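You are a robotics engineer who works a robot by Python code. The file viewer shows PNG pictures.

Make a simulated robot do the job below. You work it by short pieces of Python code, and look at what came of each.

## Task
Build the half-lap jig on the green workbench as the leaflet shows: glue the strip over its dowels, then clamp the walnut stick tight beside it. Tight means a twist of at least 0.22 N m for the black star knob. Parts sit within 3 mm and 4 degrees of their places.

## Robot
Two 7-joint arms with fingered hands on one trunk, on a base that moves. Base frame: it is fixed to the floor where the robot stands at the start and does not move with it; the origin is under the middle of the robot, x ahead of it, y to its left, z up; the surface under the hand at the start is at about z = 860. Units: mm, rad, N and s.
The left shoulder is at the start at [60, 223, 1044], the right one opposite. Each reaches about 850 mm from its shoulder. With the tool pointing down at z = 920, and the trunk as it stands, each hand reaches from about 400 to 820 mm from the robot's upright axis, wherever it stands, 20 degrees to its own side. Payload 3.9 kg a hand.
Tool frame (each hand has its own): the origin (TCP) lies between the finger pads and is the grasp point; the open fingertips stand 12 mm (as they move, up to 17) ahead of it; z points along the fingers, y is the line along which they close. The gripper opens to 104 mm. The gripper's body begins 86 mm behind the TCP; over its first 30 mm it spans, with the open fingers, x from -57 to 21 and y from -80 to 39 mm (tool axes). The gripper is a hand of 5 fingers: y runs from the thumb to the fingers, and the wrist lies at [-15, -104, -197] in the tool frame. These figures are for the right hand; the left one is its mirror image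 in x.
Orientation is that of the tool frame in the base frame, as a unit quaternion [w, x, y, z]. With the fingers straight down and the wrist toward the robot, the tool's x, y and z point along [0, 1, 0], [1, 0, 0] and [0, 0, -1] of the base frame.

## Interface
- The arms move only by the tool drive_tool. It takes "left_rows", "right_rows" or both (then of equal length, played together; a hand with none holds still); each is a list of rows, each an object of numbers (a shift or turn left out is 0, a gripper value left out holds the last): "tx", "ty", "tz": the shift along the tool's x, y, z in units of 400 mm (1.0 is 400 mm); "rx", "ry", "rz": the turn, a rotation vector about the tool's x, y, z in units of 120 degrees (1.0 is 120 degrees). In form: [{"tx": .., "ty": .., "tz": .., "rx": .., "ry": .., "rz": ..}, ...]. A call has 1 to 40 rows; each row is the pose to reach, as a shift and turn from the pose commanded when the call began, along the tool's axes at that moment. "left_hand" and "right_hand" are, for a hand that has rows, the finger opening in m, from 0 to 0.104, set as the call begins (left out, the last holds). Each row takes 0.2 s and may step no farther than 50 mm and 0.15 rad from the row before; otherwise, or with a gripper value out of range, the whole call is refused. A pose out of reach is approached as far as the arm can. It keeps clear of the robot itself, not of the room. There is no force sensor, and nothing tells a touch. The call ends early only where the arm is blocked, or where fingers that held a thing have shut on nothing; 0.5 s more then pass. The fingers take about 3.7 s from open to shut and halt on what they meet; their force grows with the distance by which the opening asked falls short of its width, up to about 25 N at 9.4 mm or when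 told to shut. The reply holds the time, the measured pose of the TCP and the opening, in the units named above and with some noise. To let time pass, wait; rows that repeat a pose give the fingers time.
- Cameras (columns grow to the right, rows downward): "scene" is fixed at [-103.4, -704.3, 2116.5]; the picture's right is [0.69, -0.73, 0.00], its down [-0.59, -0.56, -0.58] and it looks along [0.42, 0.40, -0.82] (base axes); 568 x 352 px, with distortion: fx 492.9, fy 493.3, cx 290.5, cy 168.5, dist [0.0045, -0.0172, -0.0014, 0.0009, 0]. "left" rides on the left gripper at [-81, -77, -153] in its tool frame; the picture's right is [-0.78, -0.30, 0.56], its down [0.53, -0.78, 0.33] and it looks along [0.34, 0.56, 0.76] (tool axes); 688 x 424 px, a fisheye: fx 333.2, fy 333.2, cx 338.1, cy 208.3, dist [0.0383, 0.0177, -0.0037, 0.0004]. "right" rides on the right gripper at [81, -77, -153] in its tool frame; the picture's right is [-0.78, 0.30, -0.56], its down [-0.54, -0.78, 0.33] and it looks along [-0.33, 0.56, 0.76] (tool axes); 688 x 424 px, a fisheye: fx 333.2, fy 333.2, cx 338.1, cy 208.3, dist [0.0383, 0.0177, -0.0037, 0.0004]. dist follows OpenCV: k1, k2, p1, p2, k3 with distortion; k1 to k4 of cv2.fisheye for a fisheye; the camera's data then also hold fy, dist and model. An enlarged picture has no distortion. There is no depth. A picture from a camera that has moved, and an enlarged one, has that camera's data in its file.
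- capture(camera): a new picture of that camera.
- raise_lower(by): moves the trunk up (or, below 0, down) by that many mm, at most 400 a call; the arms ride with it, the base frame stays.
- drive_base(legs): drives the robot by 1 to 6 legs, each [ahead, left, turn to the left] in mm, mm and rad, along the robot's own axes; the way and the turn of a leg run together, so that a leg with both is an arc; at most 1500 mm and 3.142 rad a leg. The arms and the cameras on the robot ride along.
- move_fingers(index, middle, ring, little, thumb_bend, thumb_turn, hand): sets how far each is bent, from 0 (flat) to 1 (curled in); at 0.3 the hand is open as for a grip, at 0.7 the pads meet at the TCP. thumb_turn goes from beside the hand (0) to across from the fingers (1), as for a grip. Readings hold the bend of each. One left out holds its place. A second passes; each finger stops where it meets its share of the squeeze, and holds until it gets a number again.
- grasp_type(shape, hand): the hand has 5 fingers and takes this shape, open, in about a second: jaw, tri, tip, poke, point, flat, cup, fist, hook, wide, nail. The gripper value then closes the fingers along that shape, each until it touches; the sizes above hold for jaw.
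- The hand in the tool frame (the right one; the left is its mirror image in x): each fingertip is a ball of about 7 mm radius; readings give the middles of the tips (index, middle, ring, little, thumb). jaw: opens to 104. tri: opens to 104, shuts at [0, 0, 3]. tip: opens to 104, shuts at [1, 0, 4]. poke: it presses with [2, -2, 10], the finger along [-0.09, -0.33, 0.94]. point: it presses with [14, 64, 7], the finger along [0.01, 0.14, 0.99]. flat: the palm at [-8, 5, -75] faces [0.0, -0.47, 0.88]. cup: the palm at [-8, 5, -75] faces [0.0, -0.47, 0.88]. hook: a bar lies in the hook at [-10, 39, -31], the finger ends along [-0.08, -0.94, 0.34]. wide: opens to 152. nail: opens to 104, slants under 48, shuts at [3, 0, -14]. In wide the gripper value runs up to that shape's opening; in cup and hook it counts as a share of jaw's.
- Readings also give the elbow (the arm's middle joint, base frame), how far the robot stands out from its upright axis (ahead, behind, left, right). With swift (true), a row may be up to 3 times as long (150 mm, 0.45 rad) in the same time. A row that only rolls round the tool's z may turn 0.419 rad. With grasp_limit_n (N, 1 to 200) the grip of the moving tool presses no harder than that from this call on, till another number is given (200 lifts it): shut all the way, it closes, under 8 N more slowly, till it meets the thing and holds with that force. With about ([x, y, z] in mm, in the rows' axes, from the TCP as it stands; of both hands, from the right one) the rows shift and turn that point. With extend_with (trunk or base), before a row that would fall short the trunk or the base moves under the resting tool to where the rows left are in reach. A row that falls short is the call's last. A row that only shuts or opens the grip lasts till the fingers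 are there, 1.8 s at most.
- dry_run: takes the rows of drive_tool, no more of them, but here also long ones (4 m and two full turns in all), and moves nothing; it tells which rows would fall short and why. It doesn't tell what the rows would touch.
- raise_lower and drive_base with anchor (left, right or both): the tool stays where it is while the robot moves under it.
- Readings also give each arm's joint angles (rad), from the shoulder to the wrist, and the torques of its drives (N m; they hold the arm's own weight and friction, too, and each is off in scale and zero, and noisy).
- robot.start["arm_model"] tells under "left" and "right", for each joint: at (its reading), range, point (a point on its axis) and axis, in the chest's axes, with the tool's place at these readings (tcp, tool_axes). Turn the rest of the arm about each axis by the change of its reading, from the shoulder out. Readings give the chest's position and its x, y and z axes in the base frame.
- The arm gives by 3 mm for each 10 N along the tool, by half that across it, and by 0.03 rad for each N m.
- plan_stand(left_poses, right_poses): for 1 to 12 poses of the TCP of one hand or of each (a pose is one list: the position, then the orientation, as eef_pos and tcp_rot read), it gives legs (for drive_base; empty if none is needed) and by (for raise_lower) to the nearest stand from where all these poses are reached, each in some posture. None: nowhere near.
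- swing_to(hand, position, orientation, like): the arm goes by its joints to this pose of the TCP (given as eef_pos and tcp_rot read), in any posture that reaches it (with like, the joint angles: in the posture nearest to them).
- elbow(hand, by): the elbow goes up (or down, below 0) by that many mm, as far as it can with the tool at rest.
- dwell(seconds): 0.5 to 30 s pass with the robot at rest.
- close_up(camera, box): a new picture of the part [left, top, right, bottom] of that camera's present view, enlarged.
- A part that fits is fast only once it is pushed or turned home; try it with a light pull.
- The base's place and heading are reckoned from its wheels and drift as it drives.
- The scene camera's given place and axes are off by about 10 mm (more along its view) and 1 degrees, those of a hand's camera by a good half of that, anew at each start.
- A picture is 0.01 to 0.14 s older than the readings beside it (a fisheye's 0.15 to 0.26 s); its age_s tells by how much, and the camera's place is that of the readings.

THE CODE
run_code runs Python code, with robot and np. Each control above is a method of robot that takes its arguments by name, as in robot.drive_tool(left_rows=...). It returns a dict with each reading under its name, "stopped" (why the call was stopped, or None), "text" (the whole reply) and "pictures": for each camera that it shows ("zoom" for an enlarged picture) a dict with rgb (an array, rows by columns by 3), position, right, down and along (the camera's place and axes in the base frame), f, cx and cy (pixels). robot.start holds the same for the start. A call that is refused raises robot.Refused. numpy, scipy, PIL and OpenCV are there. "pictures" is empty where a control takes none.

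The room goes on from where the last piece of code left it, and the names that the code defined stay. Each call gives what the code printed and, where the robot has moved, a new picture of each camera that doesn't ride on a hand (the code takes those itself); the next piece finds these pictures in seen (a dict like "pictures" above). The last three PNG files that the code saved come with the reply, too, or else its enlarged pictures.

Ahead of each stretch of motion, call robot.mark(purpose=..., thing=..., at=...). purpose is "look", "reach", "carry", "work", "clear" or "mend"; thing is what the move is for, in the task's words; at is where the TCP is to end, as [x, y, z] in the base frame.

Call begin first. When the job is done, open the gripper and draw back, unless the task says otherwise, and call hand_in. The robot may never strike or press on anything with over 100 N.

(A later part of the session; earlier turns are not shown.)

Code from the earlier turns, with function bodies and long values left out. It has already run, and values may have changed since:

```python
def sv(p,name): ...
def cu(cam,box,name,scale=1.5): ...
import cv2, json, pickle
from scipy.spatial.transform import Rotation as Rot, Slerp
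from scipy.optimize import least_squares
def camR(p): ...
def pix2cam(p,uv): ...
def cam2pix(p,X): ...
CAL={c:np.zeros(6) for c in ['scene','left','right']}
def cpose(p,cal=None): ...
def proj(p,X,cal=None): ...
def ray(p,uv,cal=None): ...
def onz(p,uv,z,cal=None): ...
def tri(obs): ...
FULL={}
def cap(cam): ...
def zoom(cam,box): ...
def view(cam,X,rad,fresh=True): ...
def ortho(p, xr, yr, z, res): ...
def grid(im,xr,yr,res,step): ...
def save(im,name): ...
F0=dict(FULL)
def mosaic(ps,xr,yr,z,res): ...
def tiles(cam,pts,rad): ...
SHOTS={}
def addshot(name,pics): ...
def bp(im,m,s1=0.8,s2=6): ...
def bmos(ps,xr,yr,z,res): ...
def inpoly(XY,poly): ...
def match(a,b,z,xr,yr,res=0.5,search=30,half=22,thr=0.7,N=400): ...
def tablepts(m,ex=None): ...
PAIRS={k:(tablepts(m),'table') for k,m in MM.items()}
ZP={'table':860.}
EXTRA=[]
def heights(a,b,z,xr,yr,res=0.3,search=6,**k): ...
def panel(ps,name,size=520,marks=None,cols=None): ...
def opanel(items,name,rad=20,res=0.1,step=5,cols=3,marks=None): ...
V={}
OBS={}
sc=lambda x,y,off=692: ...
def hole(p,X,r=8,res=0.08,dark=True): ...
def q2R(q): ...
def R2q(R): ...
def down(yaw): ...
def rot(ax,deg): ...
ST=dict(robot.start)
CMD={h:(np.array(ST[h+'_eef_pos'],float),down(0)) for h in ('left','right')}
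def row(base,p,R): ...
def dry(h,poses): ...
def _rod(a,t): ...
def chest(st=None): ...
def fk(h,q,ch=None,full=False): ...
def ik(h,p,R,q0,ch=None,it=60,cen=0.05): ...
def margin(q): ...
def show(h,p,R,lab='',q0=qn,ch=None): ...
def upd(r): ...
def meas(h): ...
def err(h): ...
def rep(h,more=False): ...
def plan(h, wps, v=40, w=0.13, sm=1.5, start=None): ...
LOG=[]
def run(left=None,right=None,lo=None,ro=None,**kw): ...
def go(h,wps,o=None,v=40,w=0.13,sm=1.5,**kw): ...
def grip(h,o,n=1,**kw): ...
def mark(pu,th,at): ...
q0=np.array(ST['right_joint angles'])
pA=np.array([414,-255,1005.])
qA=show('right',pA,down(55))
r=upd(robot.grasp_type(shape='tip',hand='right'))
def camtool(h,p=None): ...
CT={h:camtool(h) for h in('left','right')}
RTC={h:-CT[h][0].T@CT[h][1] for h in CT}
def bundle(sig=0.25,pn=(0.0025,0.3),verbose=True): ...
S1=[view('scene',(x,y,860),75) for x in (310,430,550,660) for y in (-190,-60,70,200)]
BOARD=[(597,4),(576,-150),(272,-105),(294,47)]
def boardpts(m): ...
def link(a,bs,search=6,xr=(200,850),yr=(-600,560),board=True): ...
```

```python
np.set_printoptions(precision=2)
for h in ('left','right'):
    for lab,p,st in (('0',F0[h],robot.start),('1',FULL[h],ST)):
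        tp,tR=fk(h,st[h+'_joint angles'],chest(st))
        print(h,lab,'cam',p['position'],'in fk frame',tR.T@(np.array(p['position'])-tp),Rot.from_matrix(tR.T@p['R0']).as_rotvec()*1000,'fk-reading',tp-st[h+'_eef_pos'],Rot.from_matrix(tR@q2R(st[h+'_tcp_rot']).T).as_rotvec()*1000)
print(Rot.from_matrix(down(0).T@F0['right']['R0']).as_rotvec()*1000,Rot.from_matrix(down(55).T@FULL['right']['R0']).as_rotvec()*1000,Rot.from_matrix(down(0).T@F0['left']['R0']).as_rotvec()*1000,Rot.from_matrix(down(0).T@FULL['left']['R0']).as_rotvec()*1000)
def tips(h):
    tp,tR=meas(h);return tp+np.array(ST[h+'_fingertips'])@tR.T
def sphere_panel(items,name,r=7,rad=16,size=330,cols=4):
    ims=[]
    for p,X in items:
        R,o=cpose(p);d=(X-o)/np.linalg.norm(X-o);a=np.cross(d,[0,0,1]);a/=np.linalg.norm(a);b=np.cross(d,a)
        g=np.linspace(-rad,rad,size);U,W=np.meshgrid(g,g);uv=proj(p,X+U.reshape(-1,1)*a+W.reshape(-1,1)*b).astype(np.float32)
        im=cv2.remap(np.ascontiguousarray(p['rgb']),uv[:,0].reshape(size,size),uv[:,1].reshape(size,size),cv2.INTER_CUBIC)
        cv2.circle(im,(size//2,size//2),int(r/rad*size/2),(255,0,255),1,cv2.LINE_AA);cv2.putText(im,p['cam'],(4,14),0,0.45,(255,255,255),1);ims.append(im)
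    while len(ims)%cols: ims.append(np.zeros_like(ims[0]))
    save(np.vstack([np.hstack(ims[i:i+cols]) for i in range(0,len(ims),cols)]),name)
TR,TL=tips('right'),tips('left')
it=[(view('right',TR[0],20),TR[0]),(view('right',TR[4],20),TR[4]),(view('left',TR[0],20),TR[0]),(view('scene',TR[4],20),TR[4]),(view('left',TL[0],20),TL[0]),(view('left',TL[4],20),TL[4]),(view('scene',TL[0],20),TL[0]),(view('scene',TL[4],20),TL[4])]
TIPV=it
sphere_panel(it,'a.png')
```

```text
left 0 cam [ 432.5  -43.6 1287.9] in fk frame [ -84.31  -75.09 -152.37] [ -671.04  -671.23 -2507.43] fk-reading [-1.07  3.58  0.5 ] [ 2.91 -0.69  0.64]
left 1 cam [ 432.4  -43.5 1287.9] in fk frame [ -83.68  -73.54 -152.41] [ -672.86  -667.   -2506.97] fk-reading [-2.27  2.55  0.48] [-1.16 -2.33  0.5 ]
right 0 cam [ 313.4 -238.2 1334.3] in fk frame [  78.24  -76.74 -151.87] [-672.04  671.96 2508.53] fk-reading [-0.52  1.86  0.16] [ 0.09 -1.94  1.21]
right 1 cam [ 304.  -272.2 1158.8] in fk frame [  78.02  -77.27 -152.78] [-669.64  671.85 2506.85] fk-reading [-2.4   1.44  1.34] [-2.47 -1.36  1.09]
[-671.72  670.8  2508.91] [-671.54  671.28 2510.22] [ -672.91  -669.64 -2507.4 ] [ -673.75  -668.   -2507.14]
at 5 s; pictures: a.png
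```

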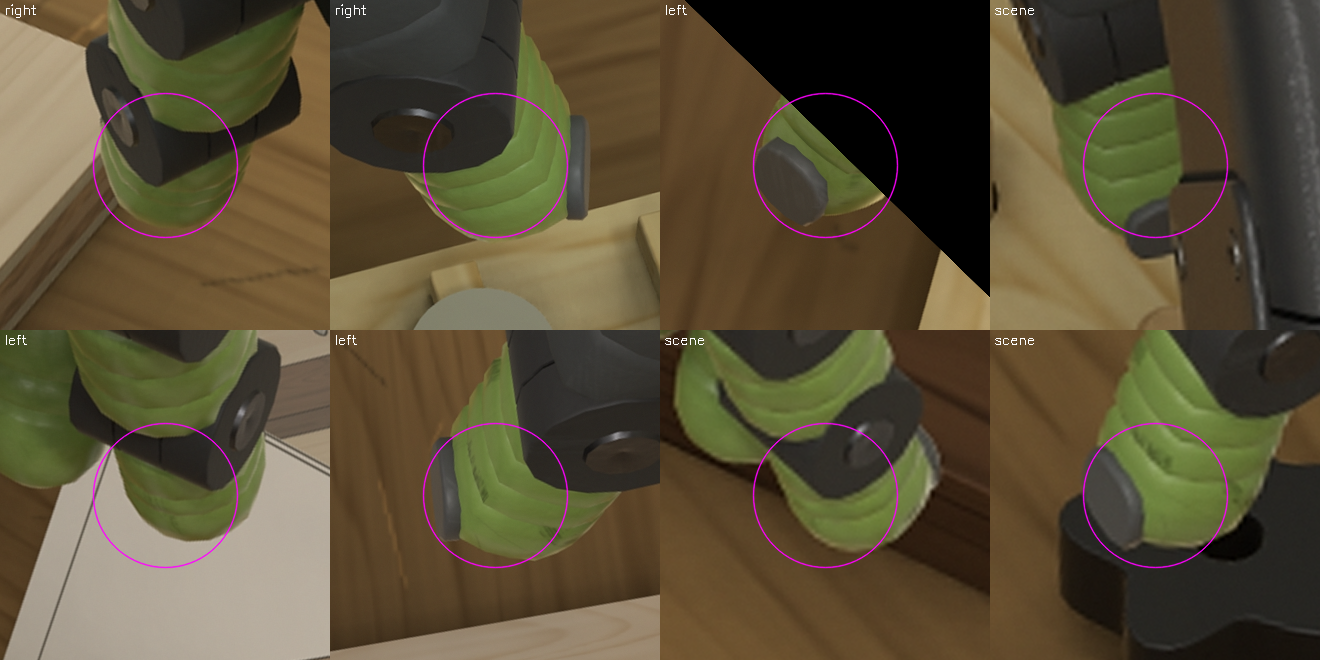

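```python
bundle(pn=(0.001,0.4),verbose=False);D1=tri(OBS['d1'])[0];print(D1,ZP)
mark('reach','first dowel',[D1[0],D1[1],D1[2]-2])
pl=plan('left',[((535,140,1110),down(-40)),((560,205,1000),down(-94))])
pr=plan('right',[((D1[0],D1[1],D1[2]+24),down(55))],v=83/(len(pl)-2))
run(left=pl,right=pr,ro=22,lo=70);rep('left',True);rep('right',True)
addshot('R2',tiles('right',[(x,y,860) for x in (300,360,430,500) for y in (-290,-200,-150,-60,30)],45))
addshot('L1',tiles('left',[(x,y,860) for x in (350,440,530,620) for y in (-180,-60,50,160,250,330)],55))
addshot('S2',[view('scene',(x,y,860),75) for x in (400,520,640,760) for y in (200,320,440)])
link('R2',['S1','S','R0','R1']);link('L1',['S1','S','S2','L0','R0'])
bundle(pn=(0.001,0.4))
for k in ['d1','d2','s1','s2']: print(k,*tri(OBS[k]))
save(np.hstack([FULL['left']['rgb'],FULL['right']['rgb']]),'a.png')
```

```text
[ 416.38 -246.49  898.14] {'table': np.float64(862.978280984192), 'board': np.float64(880.8334047249409)}
left t 8.9 pos [559.0, 206.5, 1001.6] err [-1.   1.5  1.6] mrad [-4.  4. -0.] open 71.9
  q [1.709, 0.63, -0.923, 1.157, 1.88, -1.812, -0.962] tq [16.02, -0.05, 6.42, 1.64, 0.62, 0.47, 0.09] 
  tips [[-6.0, 41.9, 4.4], [11.3, 41.5, 3.9], [27.2, 42.7, -0.8], [43.0, 44.3, -13.4], [-0.4, -41.0, 3.5]] bend [0.43, 0.43, 0.43, 0.43, 0.42, 0.99] chest [22.7, 0.2, 1051.0] base [-0.8, -2.0, -0.002]
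right t 8.9 pos [416.5, -246.1, 922.4] err [0.12 0.39 0.26] mrad [ 1.  4. -3.] open 21.5
  q [1.524, 1.328, -1.045, 2.142, 1.785, -1.218, -0.143] tq [11.6, 1.77, 8.57, -0.6, 0.09, 0.93, -0.01] 
  tips [[0.4, 17.7, 4.6], [-8.7, -4.4, -47.1], [-25.0, -7.2, -54.5], [-37.3, -7.7, -62.1], [0.7, -18.8, 1.7]] bend [0.61, 0.93, 0.95, 0.96, 0.62, 1.0] chest [22.7, 0.2, 1051.0] base [-0.8, -2.0, -0.002]
scene [-10.18   1.1   -4.44] [ 7.38 -4.31  3.66] sd [0.36 0.98 1.34] [1.46 1.52 2.56]
left [-7.64  8.69 -7.58] [-2.01  7.42 -0.22] sd [1.12 0.97 1.41] [1.42 0.97 1.87]
right [ 1.25  1.88 -5.26] [-2.53 -4.61 -0.39] sd [1.09 0.84 1.35] [1.41 0.95 1.86]
{'table': 861.43, 'board': 879.35} [2.43 2.43]
{'L0-R0': (63, 0.09), 'S-R0': (134, 0.1), 'S-L0': (54, 0.09), 'R1-S1': (38, 0.13), 'R1-S1-b': (26, 0.32), 'R1-S': (30, 0.13), 'R1-S-b': (10, 0.66), 'R1-R0': (63, 0.08), 'R1-R0-b': (22, 0.26), 'R1-L0': (51, 0.08), 'R1-L0-b': (14, 0.13), 'R0-S1': (54, 0.09), 'R0-S1-b': (25, 0.23), 'R0-L0': (73, 0.09), 'R0-L0-b': (17, 0.1), 'L0-S1': (57, 0.1), 'L0-S1-b': (13, 0.07), 'R2-S1': (24, 0.09), 'R2-S1-b': (11, 0.42), 'R2-R0': (28, 0.1), 'R2-R0-b': (12, 0.39), 'R2-R1': (30, 0.09), 'R2-R1-b': (21, 0.25), 'L1-L0': (6, 0.07), 'L1-R0': (8, 0.07)}
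 fix L0 [-0.11  0.18 -0.13] [-0.01 -0.04 -0.  ]
 fix R0 [0.43 0.18 1.24] [ 0.01 -0.09  0.04]
 fix R1 [ 1.    0.58 -0.32] [-0.03  0.08 -0.65]
 fix R2 [-1.19 -1.12 -0.88] [-0.08  0.02  0.61]
 fix L1 [-0.06  0.12  0.22] [ 0.09  0.04 -0.01]
d1 [ 416.33 -245.68  896.74] [0.02, 0.02]
d2 [ 411.46 -280.33  897.09] [0.06, 0.06]
s1 [475.42  11.8  930.81] [0.13, 0.13]
s2 [465.86 -57.73 930.65] [0.06, 0.06]
at 9 s; pictures: scene, a.png
```

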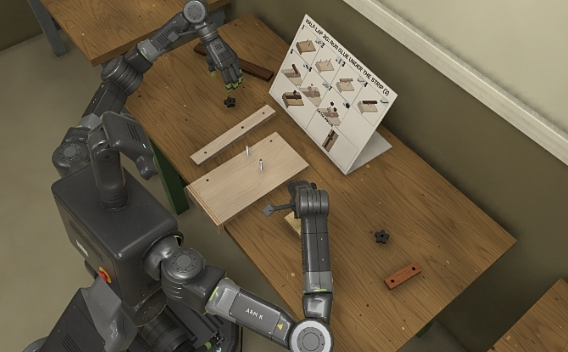

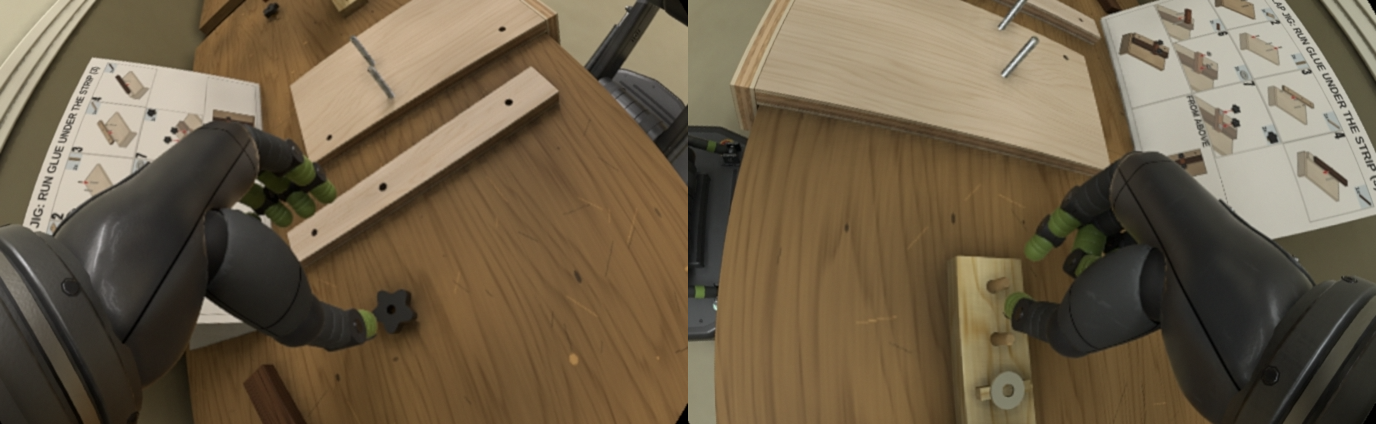

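```python
for k in list(PAIRS):
    if len(k)==3 and k[0] in('R1','R2'): del PAIRS[k]
link('L1',['S1','S','S2','L0','R0'],board=False)
bundle(pn=(0.0012,0.4))
for k in ['d1','d2','s1','s2']: print(k,*tri(OBS[k]))
MNT={'right':(Rot.from_rotvec([-.6716,.671,2.509]).as_matrix(),np.array([80.8,-76.9,-152.8])),'left':(Rot.from_rotvec([-.6716,-.671,-2.509]).as_matrix(),np.array([-80.8,-76.9,-152.8]))}
def toolof(p):
    # tool pose in the map that goes with a hand camera's picture
    h=p['cam'];R,o=cpose(p);c=CAL[h];R0=R@Rot.from_rotvec(c[:3]).as_matrix().T;o0=o-R0@c[3:]
    tR=R0@MNT[h][0].T;return o0-tR@MNT[h][1],tR
FIX={'left':SHOTS['L1']['fix'],'right':SHOTS['R2']['fix']}
def vw(cam,X,rad):
    p=view(cam,X,rad,fresh=False)
    if cam in FIX and FIX[cam] is not None: p['fix']=FIX[cam]
    return p
def tips(h,p):
    tp,tR=toolof(p);return tp+np.array(ST[h+'_fingertips'])@tR.T
TR,TL=tips('right',SHOTS['R2']['p']),tips('left',SHOTS['L1']['p'])
print(toolof(SHOTS['R2']['p'])[0],CMD['right'][0],toolof(SHOTS['L1']['p'])[0],CMD['left'][0])
it=[(vw('right',TR[0],20),TR[0]),(vw('right',TR[4],20),TR[4]),(vw('scene',TR[0],20),TR[0]),(vw('scene',TR[4],20),TR[4]),(vw('left',TL[0],20),TL[0]),(vw('left',TL[4],20),TL[4]),(vw('scene',TL[0],20),TL[0]),(vw('scene',TL[4],20),TL[4])]
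sphere_panel(it,'a.png')
D1=tri(OBS['d1'])[0]
panel([vw('right',D1+[0,0,10],35)],'b.png',marks=[D1,TR[0],TR[4],tri(OBS['d2'])[0]])
```

```text
scene [-10.08   0.75  -6.13] [ 7.63 -4.    3.7 ] sd [0.26 0.84 1.15] [1.36 1.48 2.49]
left [-7.05  8.85 -9.16] [-1.89  8.29 -0.73] sd [1.14 0.99 1.35] [1.4  0.92 1.85]
right [ 2.13  1.26 -6.27] [-2.46 -4.31 -0.5 ] sd [1.06 0.9  1.26] [1.41 0.94 1.86]
{'table': 861.53, 'board': 879.49} [2.42 2.42]
{'L0-R0': (63, 0.09), 'S-R0': (134, 0.09), 'S-L0': (54, 0.1), 'R1-S1': (38, 0.13), 'R1-S': (30, 0.13), 'R1-R0': (63, 0.09), 'R1-L0': (51, 0.07), 'R0-S1': (54, 0.1), 'R0-S1-b': (25, 0.24), 'R0-L0': (73, 0.09), 'R0-L0-b': (17, 0.09), 'L0-S1': (57, 0.1), 'L0-S1-b': (13, 0.09), 'R2-S1': (24, 0.1), 'R2-R0': (28, 0.08), 'R2-R1': (30, 0.09), 'L1-L0': (44, 0.08), 'L1-R0': (37, 0.1), 'L1-S1': (49, 0.08), 'L1-S': (61, 0.12), 'L1-S2': (52, 0.15)}
 fix L0 [0.59 0.11 0.76] [ 0.02 -0.04 -0.12]
 fix R0 [ 0.01 -0.33  1.46] [ 0.01 -0.15 -0.01]
 fix R1 [ 0.74  0.45 -0.17] [-0.07  0.11 -0.61]
 fix R2 [-1.14 -0.39 -1.17] [-0.08  0.01  0.62]
 fix L1 [ 0.06  0.95 -0.62] [0.11 0.08 0.1 ]
d1 [ 416.18 -245.81  896.81] [0.02, 0.02]
d2 [ 411.37 -280.46  897.17] [0.06, 0.06]
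s1 [474.77  11.7  930.89] [0.11, 0.11]
s2 [465.34 -57.81 930.71] [0.04, 0.04]
[ 417.34 -246.36  922.31] [ 416.38 -246.49  922.14] [ 558.77  206.12 1000.21] [ 560.  205. 1000.]
at 9 s; pictures: a.png, b.png
```

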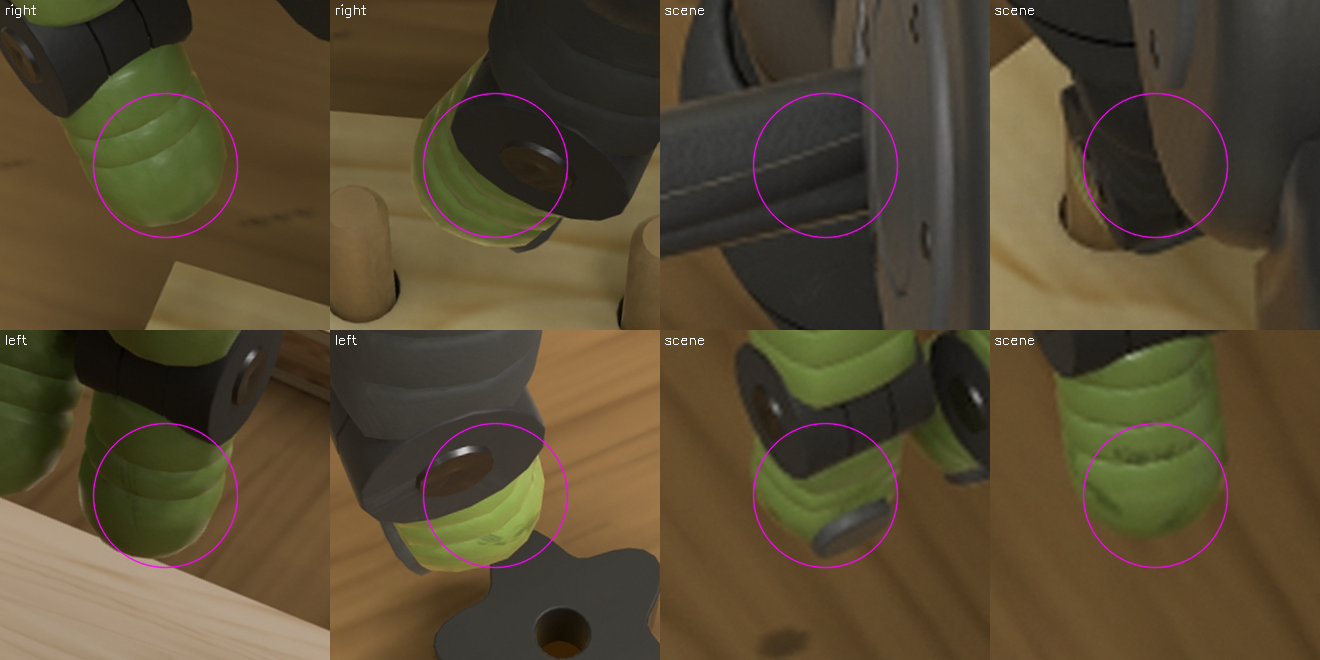

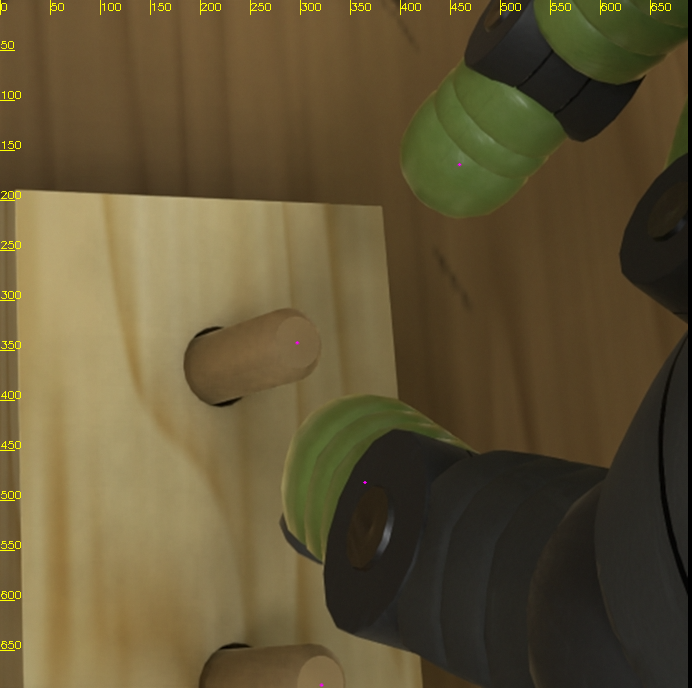

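```python
EXTRA[:]=[lambda cal,Z,poses:[(Z['table']-860)/0.5]]
bundle(pn=(0.0012,0.4),verbose=False);print(ZP,CAL)
FIX={'left':SHOTS['L1']['fix'],'right':SHOTS['R2']['fix']}
D1=tri(OBS['d1'])[0];D2=tri(OBS['d2'])[0];zt=ZP['table'];zb=zt+18
off=toolof(SHOTS['R2']['p'])[0]-CMD['right'][0];print(D1,off)
PIN=np.array([0.7,-0.2,3.5]);R=down(55)
tgt=D1+[0,0,-5.5]-R@PIN-off
mark('reach','first dowel',tgt)
go('right',[(tgt,R)],o=18,v=12)
grip('right',0,2,grasp_limit_n=15);rep('right',True)
cap('right');pa=vw('right',D1,22)
panel([pa],'a.png',marks=[D1,tri(OBS['d1b'])[0]])
```

```text
{'table': np.float64(860.0624396105093), 'board': np.float64(878.0242656282213)} {'scene': array([-0.01,  0.  , -0.01,  7.63, -3.15,  4.73]), 'left': array([-0.01,  0.01, -0.01, -1.09,  8.78,  0.34]), 'right': array([ 0.  ,  0.  , -0.01, -3.25, -3.8 ,  0.57])}
[ 416.16 -245.84  895.35] [0.95 0.13 0.15]
right t 10.2 pos [415.4, -245.0, 894.2] err [-0.5   1.2   1.01] mrad [ 1.  4. -3.] open 18.1
right t 11.9 pos [412.9, -245.6, 893.4] err [-3.    0.6   0.21] mrad [ 2.  8. -0.] open 0.5
right t 11.9 pos [412.9, -245.6, 893.4] err [-3.    0.6   0.21] mrad [ 2.  8. -0.] open 0.5
  q [1.456, 1.349, -1.075, 2.168, 1.74, -1.147, -0.159] tq [12.32, 2.07, 9.27, -2.12, -1.06, 1.63, -0.25] 
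  tips [[3.8, 0.8, 3.0], [-9.1, -3.8, -55.4], [-24.9, -6.9, -61.7], [-36.3, -8.5, -68.0], [-1.8, -8.4, 2.1]] bend [0.72, 0.98, 1.0, 1.0, 0.68, 1.0] chest [20.9, -0.0, 1050.6] base [-0.9, -2.0, -0.002]
at 12 s; pictures: scene, a.png
```

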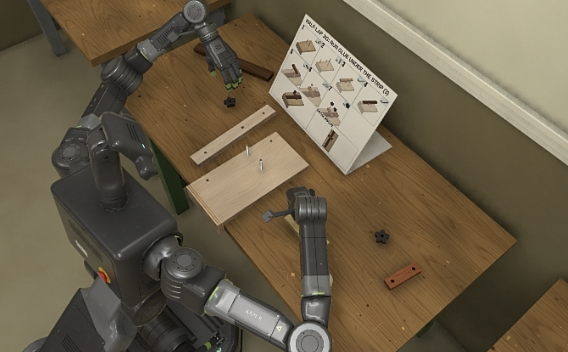

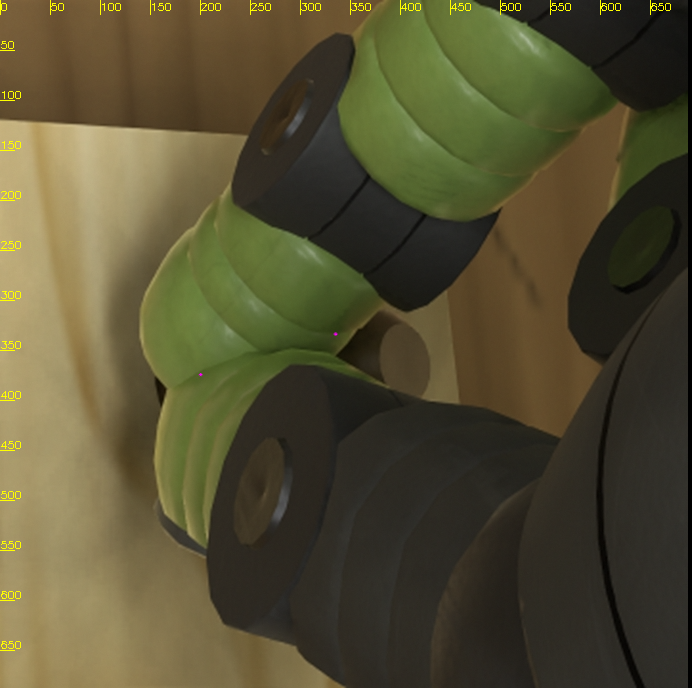

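```python
mark('mend','first dowel',CMD['right'][0])
grip('right',18,2);rep('right',True)
def locate(h,refs=('S','S1','S2','R0','R1','L0','L1'),search=3,pts=None,name=None,ex=None):
    # fix of this hand camera's pose against the bench's grain
    f=cap(h);ps=[]
    for u in range(70,688,137):
        for v in (65,210,358):
            uu=u if h=='right' else 688-u
            if u>400 and v>150: continue
            o,d=ray(f,[uu,v]);d=d[0]
            if d[2]>-0.45: continue
            X=onz(f,[uu,v],zt)
            if 250<X[0]<820 and -680<X[1]<520: ps.append(zoom(h,[uu-68,v-65,uu+68,v+65]))
    nm=name or 'tmp';addshot(nm,ps);A=[];B=[]
    o=cpose(f)[1]
    for b in refs:
        m=tablepts(match(nm,b,zt,(max(200,o[0]-420),min(850,o[0]+420)),(max(-700,o[1]-420),min(560,o[1]+420)),search=search,N=800,thr=0.68),ex)
        if len(m): A.append(m[:,:3]);B.append(m[:,9:12])
    if not A: print('no matches');del SHOTS[nm];FIX[h]=np.zeros(6);f['fix']=FIX[h];return toolof(f)
    A=np.vstack(A);B=np.vstack(B);R,o=cpose(f)
    def e(x):
        p=o+R@x[3:];D=A@(R@Rot.from_rotvec(x[:3]).as_matrix()).T;return p[:2]+D[:,:2]*((zt-p[2])/D[:,2])[:,None]-B[:,:2]
    def g(x,sg):
        ee=e(x);n=np.linalg.norm(ee,axis=1)/sg;w=np.sqrt(np.log1p(n*n)+1e-12)/(n+1e-6)
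        return np.r_[(ee/sg*w[:,None]).ravel()*min(1,np.sqrt(60/len(ee))),x[:3]/0.002,(x[3:]+np.cross(x[:3],RTC[h]))/0.6]
    x=np.zeros(6)
    for sg in (1.5,0.2): x=least_squares(g,x,args=(sg,),x_scale=[.001]*3+[.3]*3).x
    FIX[h]=x;f['fix']=x
    for p in ps: p['fix']=x
    if name: SHOTS[nm]['fix']=x
    else: del SHOTS[nm]
    tp,tR=toolof(f);print(h,'located n',len(A),'res %.2f'%np.median(np.linalg.norm(e(x),axis=1)),'fix',R@x[:3]*1000,R@(x[3:]+np.cross(x[:3],RTC[h])),'tool-cmd',tp-CMD[h][0],(Rot.from_matrix(tR@CMD[h][1].T).as_rotvec()*1000).round(1))
    return tp,tR
tp,tR=locate('right')
TR=tips('right',FULL['right'])
pa=vw('right',D1,25)
panel([pa],'a.png',marks=[D1,tri(OBS['d1b'])[0],TR[0],TR[4],tri(OBS['rackc'])[0],D2])
print(tR.T@(D1-tp))
```

```text
right t 13.1 pos [416.3, -245.1, 894.2] err [0.4  1.1  1.01] mrad [-1.  4. -3.] open 18.7
right t 13.1 pos [416.3, -245.1, 894.2] err [0.4  1.1  1.01] mrad [-1.  4. -3.] open 18.7
  q [1.456, 1.351, -1.075, 2.168, 1.738, -1.143, -0.161] tq [11.24, 2.56, 8.55, -0.44, 0.07, 0.97, -0.04] 
  tips [[-0.4, 16.2, 4.0], [-7.8, -4.8, -47.3], [-25.1, -6.2, -55.8], [-36.8, -8.1, -61.9], [0.1, -16.9, 3.1]] bend [0.62, 0.93, 0.95, 0.97, 0.62, 1.0] chest [22.1, 0.2, 1051.4] base [-0.7, -2.0, -0.002]
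right located n 50 res 0.05 fix [0.06 0.1  0.2 ] [ 0.12 -0.25  0.89] tool-cmd [0.17 0.49 0.93] [ 0.7 -0.1 -0.9]
[-0.15 -0.04 -1.22]
at 13 s; pictures: scene, a.png
```

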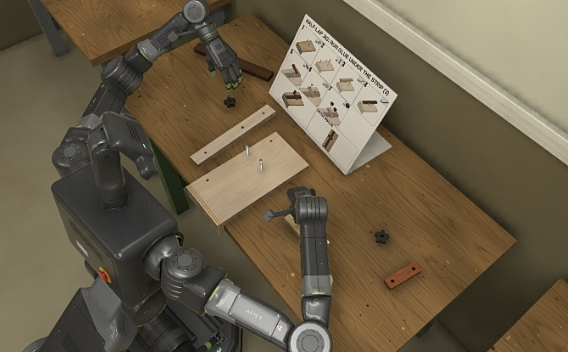

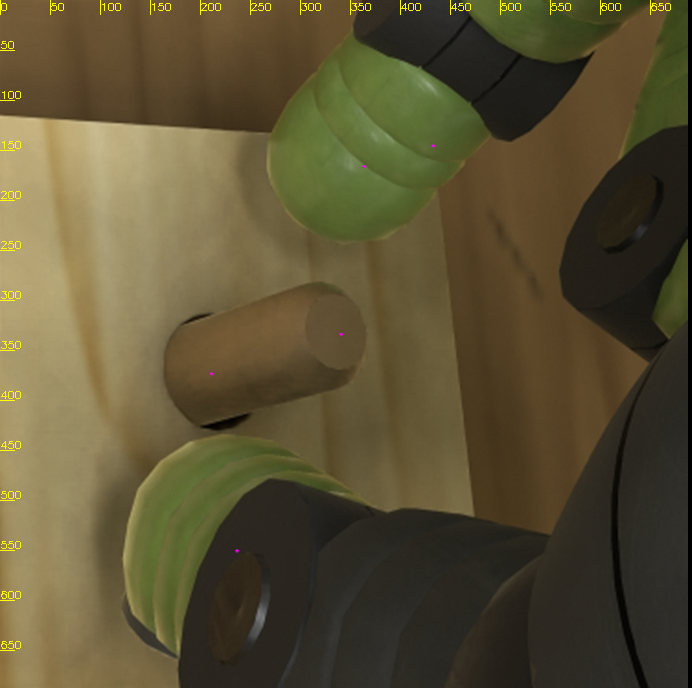

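```python
go('right',[(CMD['right'][0]+[0,0,16],None)],v=16,sm=1)
upd(robot.grasp_type(shape='tri',hand='right'));rep('right',True)
grip('right',20,2);rep('right',True)
tp,tR=locate('right');TR=tips('right',FULL['right'])
panel([vw('right',D1+[0,0,8],32)],'a.png',marks=[D1,TR[0],TR[1],TR[4],D2])
print(tR.T@(D1-tp))
```

```text
right t 14.8 pos [416.3, -247.7, 909.1] err [ 0.4  -1.5  -0.09] mrad [-0.  6. -3.] open 18.7
right t 15.7 pos [416.6, -247.4, 908.9] err [ 0.7  -1.2  -0.29] mrad [-0.  6. -3.] open 94.4
  q [1.485, 1.34, -1.049, 2.154, 1.766, -1.187, -0.155] tq [11.38, 1.87, 8.66, -0.53, 0.11, 1.02, -0.03] 
  tips [[7.3, 58.5, 2.8], [-9.6, 54.2, 3.7], [-25.1, -6.2, -55.8], [-36.8, -8.1, -61.9], [-0.7, -59.1, 2.2]] bend [0.31, 0.33, 0.95, 0.96, 0.34, 0.98] chest [22.1, 0.2, 1051.4] base [-0.8, -2.0, -0.002]
right t 18.1 pos [416.6, -247.5, 908.9] err [ 0.7  -1.3  -0.29] mrad [-0.  6. -3.] open 20.8
right t 18.1 pos [416.6, -247.5, 908.9] err [ 0.7  -1.3  -0.29] mrad [-0.  6. -3.] open 20.8
  q [1.485, 1.34, -1.049, 2.154, 1.766, -1.187, -0.154] tq [11.19, 2.27, 8.64, -0.69, 0.1, 0.96, 0.0] 
  tips [[8.1, 16.2, 4.1], [-7.4, 17.6, 3.7], [-25.1, -6.2, -55.8], [-35.6, -8.8, -60.8], [-0.2, -18.2, 2.4]] bend [0.62, 0.62, 0.95, 0.96, 0.62, 1.0] chest [22.1, 0.2, 1051.4] base [-0.8, -2.0, -0.002]
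right located n 48 res 0.07 fix [-0.37  0.67  1.49] [-0.47  1.58 -0.19] tool-cmd [ 0.81 -0.92  0.55] [ 0.3  0.5 -1.7]
[ 1.18  0.74 14.4 ]
at 18 s; pictures: scene, a.png
```

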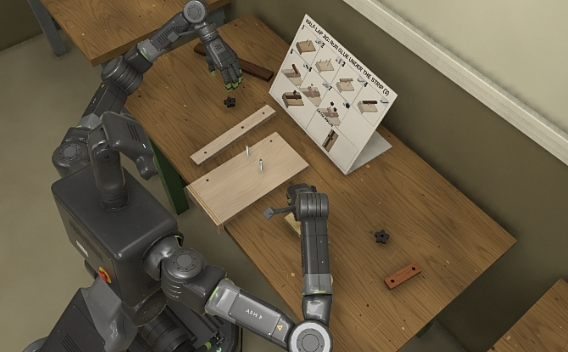

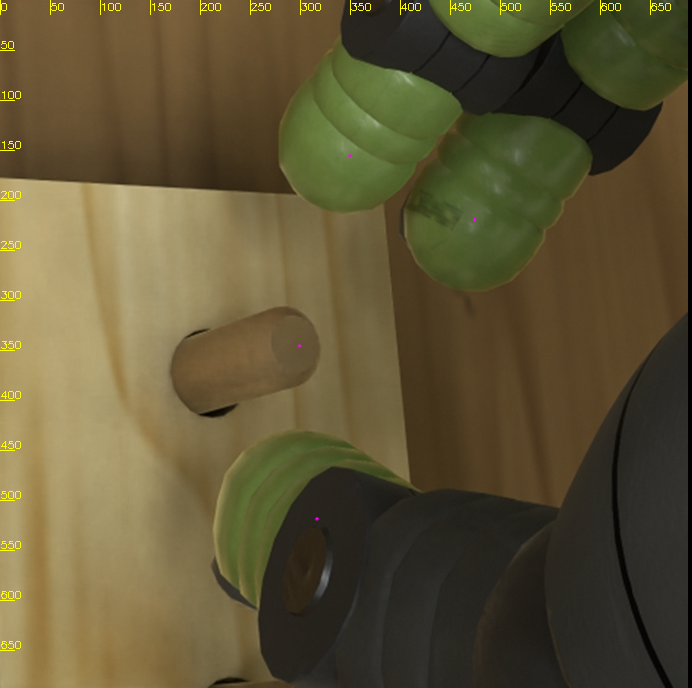

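```python
R=down(55);tgt=CMD['right'][0]+[0,0,-16.5]+R@[-0.3,-1.0,0]
mark('mend','first dowel',tgt)
go('right',[(tgt,R)],v=12,sm=1)
grip('right',0,1,grasp_limit_n=9);rep('right',True)
tp,tR=locate('right');TR=tips('right',FULL['right'])
panel([vw('right',D1,25)],'a.png',marks=[D1,tri(OBS['d1b'])[0],TR[0],TR[1],TR[4]])
print(tR.T@(D1-tp))
```

```text
right t 19.1 pos [416.4, -247.2, 892.5] err [ 0.83 -0.   -0.19] mrad [-0.  6. -3.] open 20.8
right t 20.9 pos [416.0, -247.5, 892.5] err [ 0.43 -0.3  -0.19] mrad [-0.  6. -3.] open 1.0
right t 20.9 pos [416.0, -247.5, 892.5] err [ 0.43 -0.3  -0.19] mrad [-0.  6. -3.] open 1.0
  q [1.445, 1.354, -1.068, 2.164, 1.738, -1.143, -0.169] tq [11.32, 2.28, 9.03, -0.9, 0.1, 1.16, -0.03] 
  tips [[8.7, 8.7, 3.8], [-9.1, -0.1, 2.0], [-25.2, -7.0, -59.5], [-35.7, -7.8, -66.2], [0.3, -5.0, 1.9]] bend [0.69, 0.72, 0.98, 0.99, 0.72, 1.0] chest [21.9, 0.0, 1051.4] base [-0.8, -2.0, -0.002]
right located n 55 res 0.07 fix [-0.73  0.37 -0.31] [-0.51 -0.99  1.01] tool-cmd [ 0.38 -0.69  0.03] [-0.3  1.3 -1.3]
[ 1.01  1.8  -2.63]
at 21 s; pictures: scene, a.png
```

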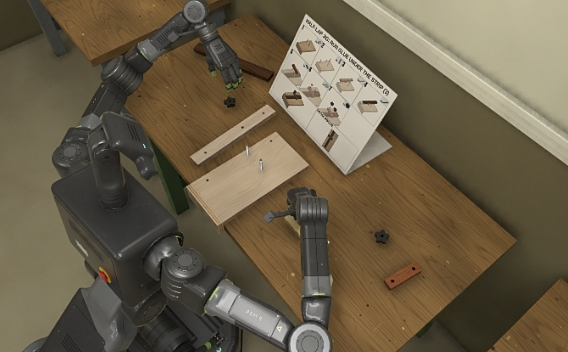

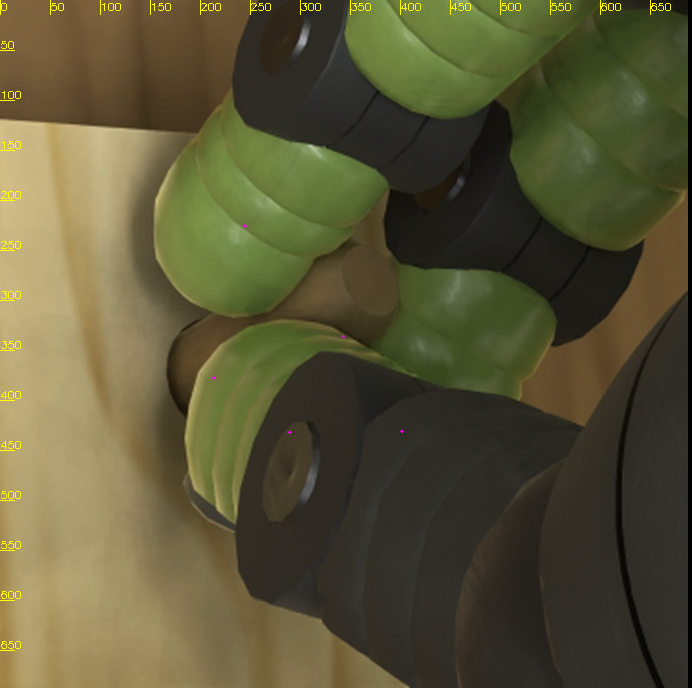

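```python
mark('mend','first dowel',CMD['right'][0])
grip('right',18,1)
go('right',[(CMD['right'][0]+[0,0,16],None)],v=16,sm=1,o=40)
upd(robot.grasp_type(shape='tip',hand='right'))
tgt=np.array([416.0,-246.6,892.6])
go('right',[(tgt,R)],v=1.6,o=13,sm=1);rep('right',True)
tp,tR=locate('right');TR=tips('right',FULL['right'])
pa=vw('right',D1+[0,0,-5],22)
panel([pa],'a.png',marks=[D1,tri(OBS['d1b'])[0],TR[0],TR[4]])
print(tR.T@(D1-tp))
```

```text
right t 22.1 pos [416.3, -247.1, 892.7] err [0.73 0.1  0.01] mrad [-0.  6. -3.] open 20.1
right t 23.0 pos [414.1, -246.2, 909.4] err [-1.47  1.    0.71] mrad [ 0.  0. -5.] open 40.9
right t 28.3 pos [415.5, -246.6, 893.3] err [-0.5  0.   0.7] mrad [ 3.  3. -3.] open 13.7
right t 28.3 pos [415.5, -246.6, 893.3] err [-0.5  0.   0.7] mrad [ 3.  3. -3.] open 13.7
  q [1.438, 1.351, -1.058, 2.166, 1.737, -1.145, -0.166] tq [10.62, 2.31, 8.32, -0.79, -0.01, 1.07, -0.02] 
  tips [[1.5, 13.0, 3.9], [-8.6, -3.6, -46.4], [-25.5, -6.5, -54.2], [-37.2, -7.8, -60.8], [0.3, -15.3, 2.9]] bend [0.65, 0.93, 0.95, 0.96, 0.65, 1.0] chest [22.0, 0.2, 1051.4] base [-0.8, -2.0, -0.002]
right located n 52 res 0.06 fix [ 0.62  0.05 -0.42] [ 0.21 -0.83  0.97] tool-cmd [-0.17 -0.59  1.89] [-0.2  0.6 -1.2]
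[ 0.51  1.3  -0.86]
at 28 s; pictures: scene, a.png
```

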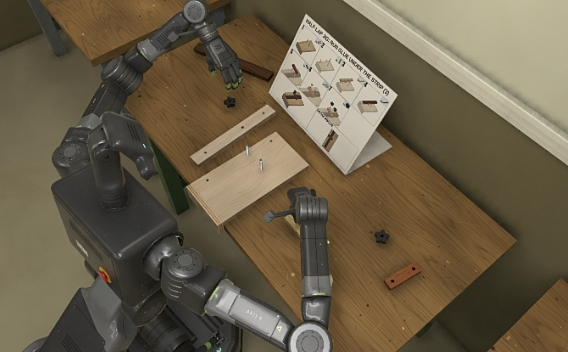

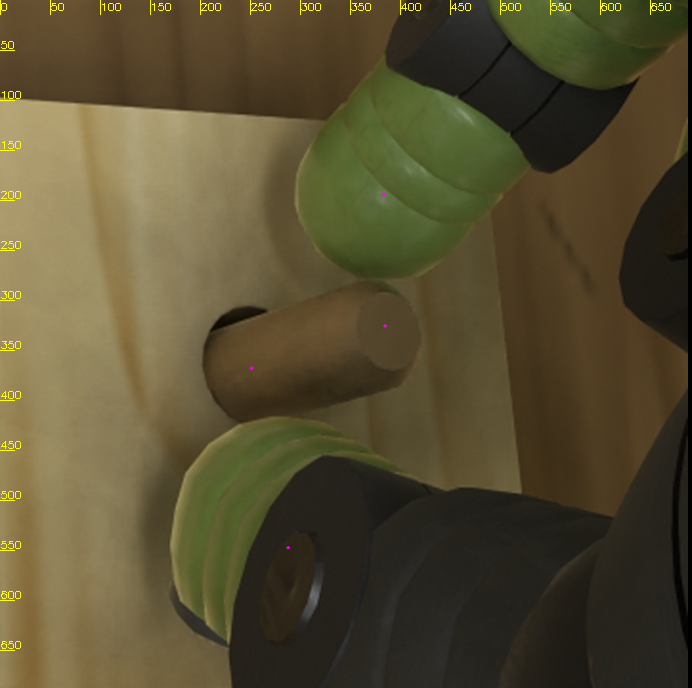

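```python
tgt=CMD['right'][0]+R@[-0.8,1.8,1.2]
go('right',[(tgt,R)],v=3,sm=0.01)
tp,tR=locate('right');TR=tips('right',FULL['right'])
pa=vw('right',D1+[0,0,-5],22)
d=tR.T@(D1-tp);print(d,ST['right_fingertips'])
if abs(d[0]-1.2)<0.6:
    grip('right',0,1,grasp_limit_n=5);rep('right',True)
    tp,tR=locate('right');TR=tips('right',FULL['right']);print(tR.T@(D1-tp))
pb=vw('right',D1+[0,0,-5],22)
panel([pa,pb],'a.png',marks=[D1,tri(OBS['d1b'])[0],TR[0],TR[4]])
```

```text
right t 28.7 pos [415.3, -245.6, 892.0] err [-2.39 -0.02  0.6 ] mrad [ 3.  3. -3.] open 13.7
right located n 52 res 0.06 fix [ 0.07 -0.78 -1.05] [ 0.5  -1.81  1.16] tool-cmd [-1.31 -1.42  0.83] [-0.1  1.2 -1.2]
[ 0.85  0.83 -3.11] [[1.5, 13.0, 3.9], [-8.6, -3.6, -46.4], [-25.5, -6.5, -54.2], [-37.2, -7.8, -60.8], [0.3, -15.3, 2.9]]
right t 29.9 pos [415.4, -245.6, 892.2] err [-2.29 -0.02  0.8 ] mrad [ 3.  3. -3.] open 3.1
right t 29.9 pos [415.4, -245.6, 892.2] err [-2.29 -0.02  0.8 ] mrad [ 3.  3. -3.] open 3.1
  q [1.436, 1.347, -1.059, 2.164, 1.731, -1.143, -0.164] tq [10.82, 2.96, 8.71, -0.31, 0.1, 0.98, -0.03] 
  tips [[1.2, 9.6, 4.2], [-7.6, -3.3, -51.2], [-25.0, -7.7, -59.1], [-35.9, -8.0, -65.1], [0.3, -8.4, 2.4]] bend [0.67, 0.95, 0.98, 0.99, 0.69, 1.0] chest [22.1, 0.2, 1051.4] base [-0.8, -2.0, -0.002]
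right located n 49 res 0.06 fix [ 0.04 -0.58 -0.68] [ 1.3  -0.9   0.72] tool-cmd [-0.44 -0.62  0.64] [-0.   1.  -1.1]
[ 1.11 -0.32 -3.3 ]
at 30 s; pictures: scene, a.png
```

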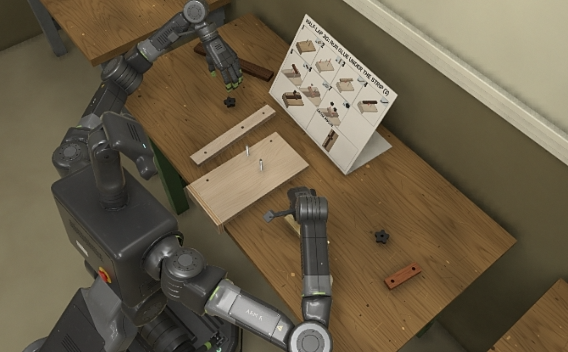

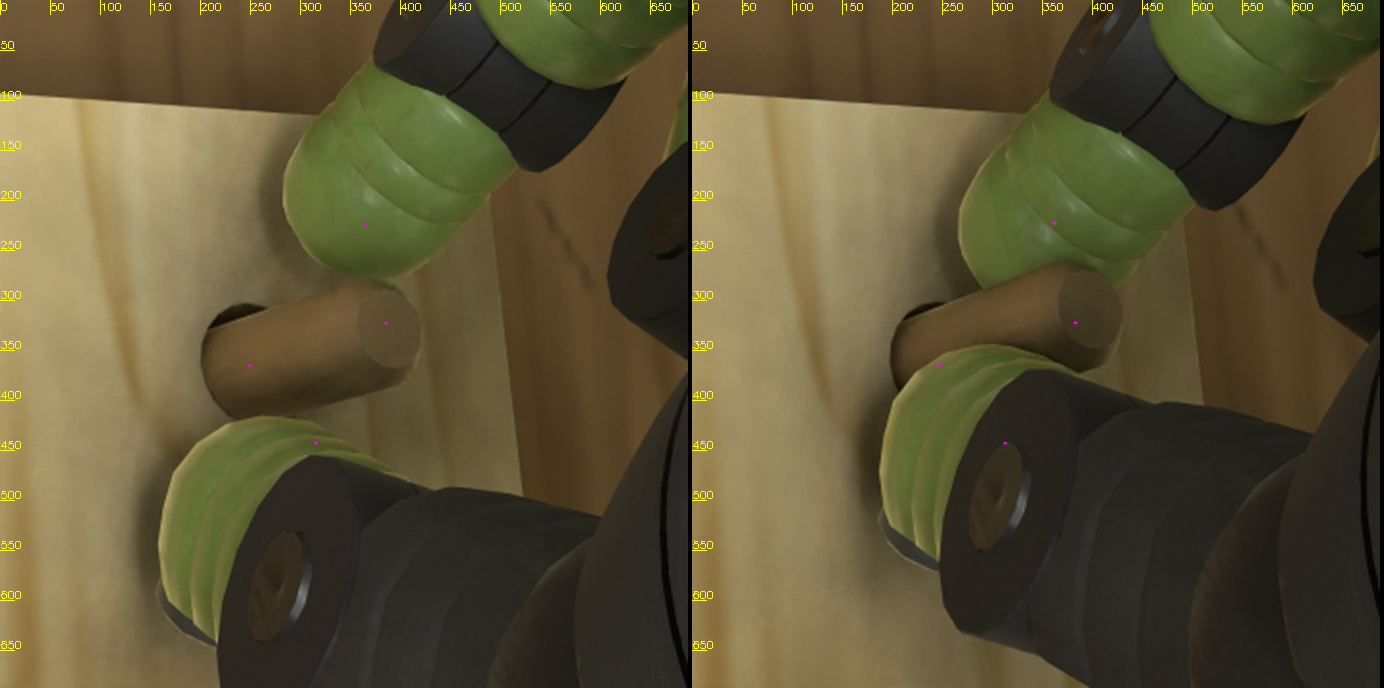

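```python
HF=hole(V['hF','left'],[563.5,-1,zb],r=10)[0];HF2=hole(V['hF','right'],HF)[0];HN=hole(V['hN','scene'],[325.5,32,zb],r=10)[0];print(HF,HF2,HN)
p0=CMD['right'][0].copy();R=down(65)
tgt=HF+[0,0,43]-R@[0.8,0.5,0]
mark('carry','first dowel',HF+[0,0,18])
go('right',[(p0+[-1,0,30],None,8),(p0+[10,15,75],None,25),(tgt+[-5,-25,45],R),(tgt,R,18)]);rep('right',True)
tp,tR=locate('right');locate('left')
Xc=tp+tR@[0.8,0.5,22]
pa=vw('right',Xc,28);pb=vw('left',Xc,28)
panel([pa,pb],'a.png',marks=[HF,tp+tR@[0.8,0.5,-3.3],tp+tR@[0.8,0.5,26.7]])
```

```text
[563.58  -0.68 878.06] [563.5   -0.94 878.06] [325.99  31.48 878.06]
right t 34.3 pos [564.7, -0.7, 919.6] err [ 0.61  0.78 -1.46] mrad [-0. -2. -3.] open 3.1
right t 34.3 pos [564.7, -0.7, 919.6] err [ 0.61  0.78 -1.46] mrad [-0. -2. -3.] open 3.1
  q [1.679, 0.426, -1.222, 1.492, 1.532, -1.239, -0.091] tq [21.92, 0.24, 9.85, 0.68, 0.13, 0.94, -0.07] 
  tips [[1.2, 9.6, 4.2], [-8.1, -3.4, -56.4], [-24.7, -5.6, -64.6], [-37.1, -5.9, -69.2], [0.3, -8.4, 2.4]] bend [0.67, 1.0, 1.0, 1.0, 0.69, 1.0] chest [23.9, 0.4, 1049.7] base [-0.8, -2.0, -0.002]
right located n 270 res 0.10 fix [-0.29 -0.51 -0.24] [0.4  0.49 0.28] tool-cmd [-0.34  1.54 -0.14] [ 1.5 -1.3 -3.5]
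left located n 324 res 0.13 fix [0.22 0.56 1.74] [-0.99  0.89  1.01] tool-cmd [-2.68  3.27  1.13] [-5.9  1.8 -1.4]
at 34 s; pictures: scene, a.png
```

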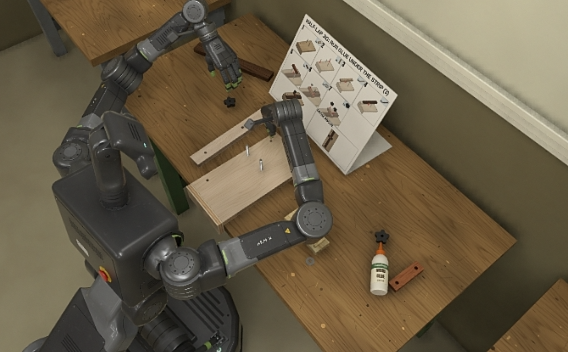

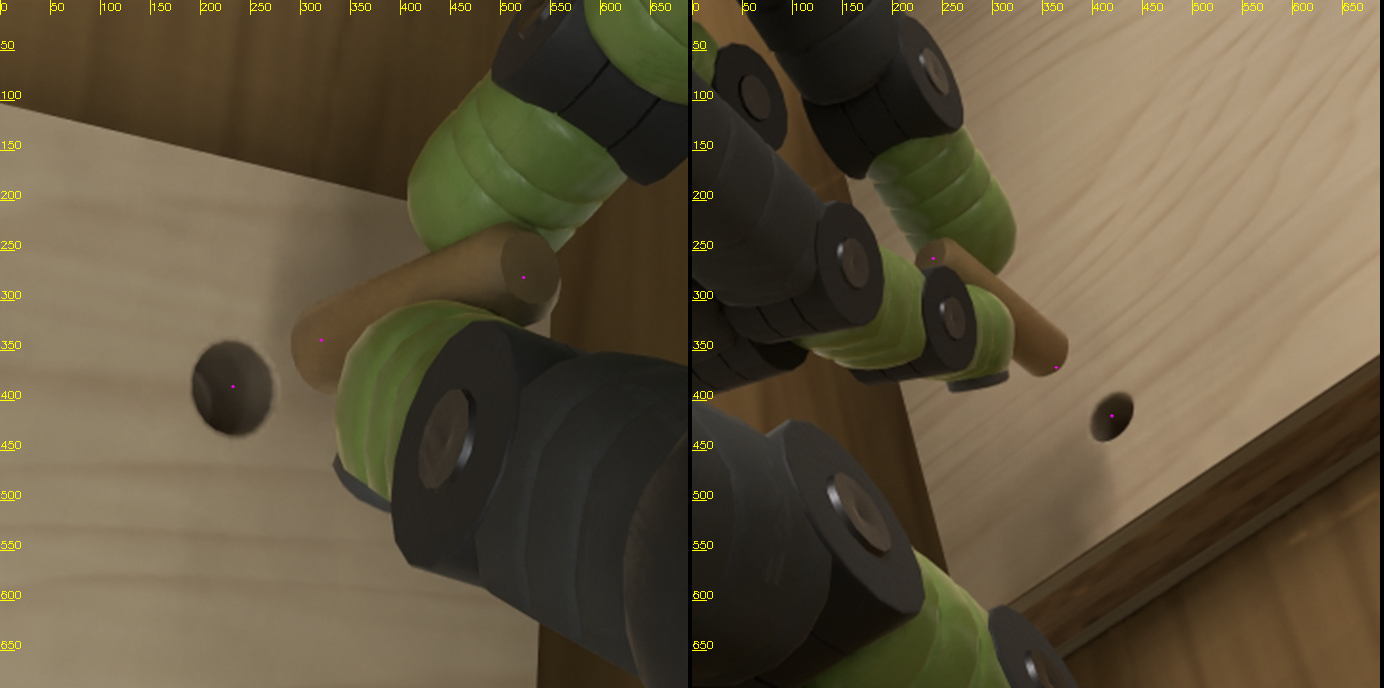

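```python
pdA,pdB=pa,pb
cap('scene')
ps=view('scene',[420,-480,880],130);panel([ps],'a.png')
ps2=view('scene',[370,-350,870],50);panel([ps2],'b.png')
print(ST['right_elbow'],[l['right_elbow'] for l in LOG[-3:]])
```

```text
[367.0, -341.6, 1027.1] [[147.7, -540.6, 1024.5], [149.1, -539.3, 1028.7], [367.0, -341.6, 1027.1]]
at 34 s; pictures: a.png, b.png
```

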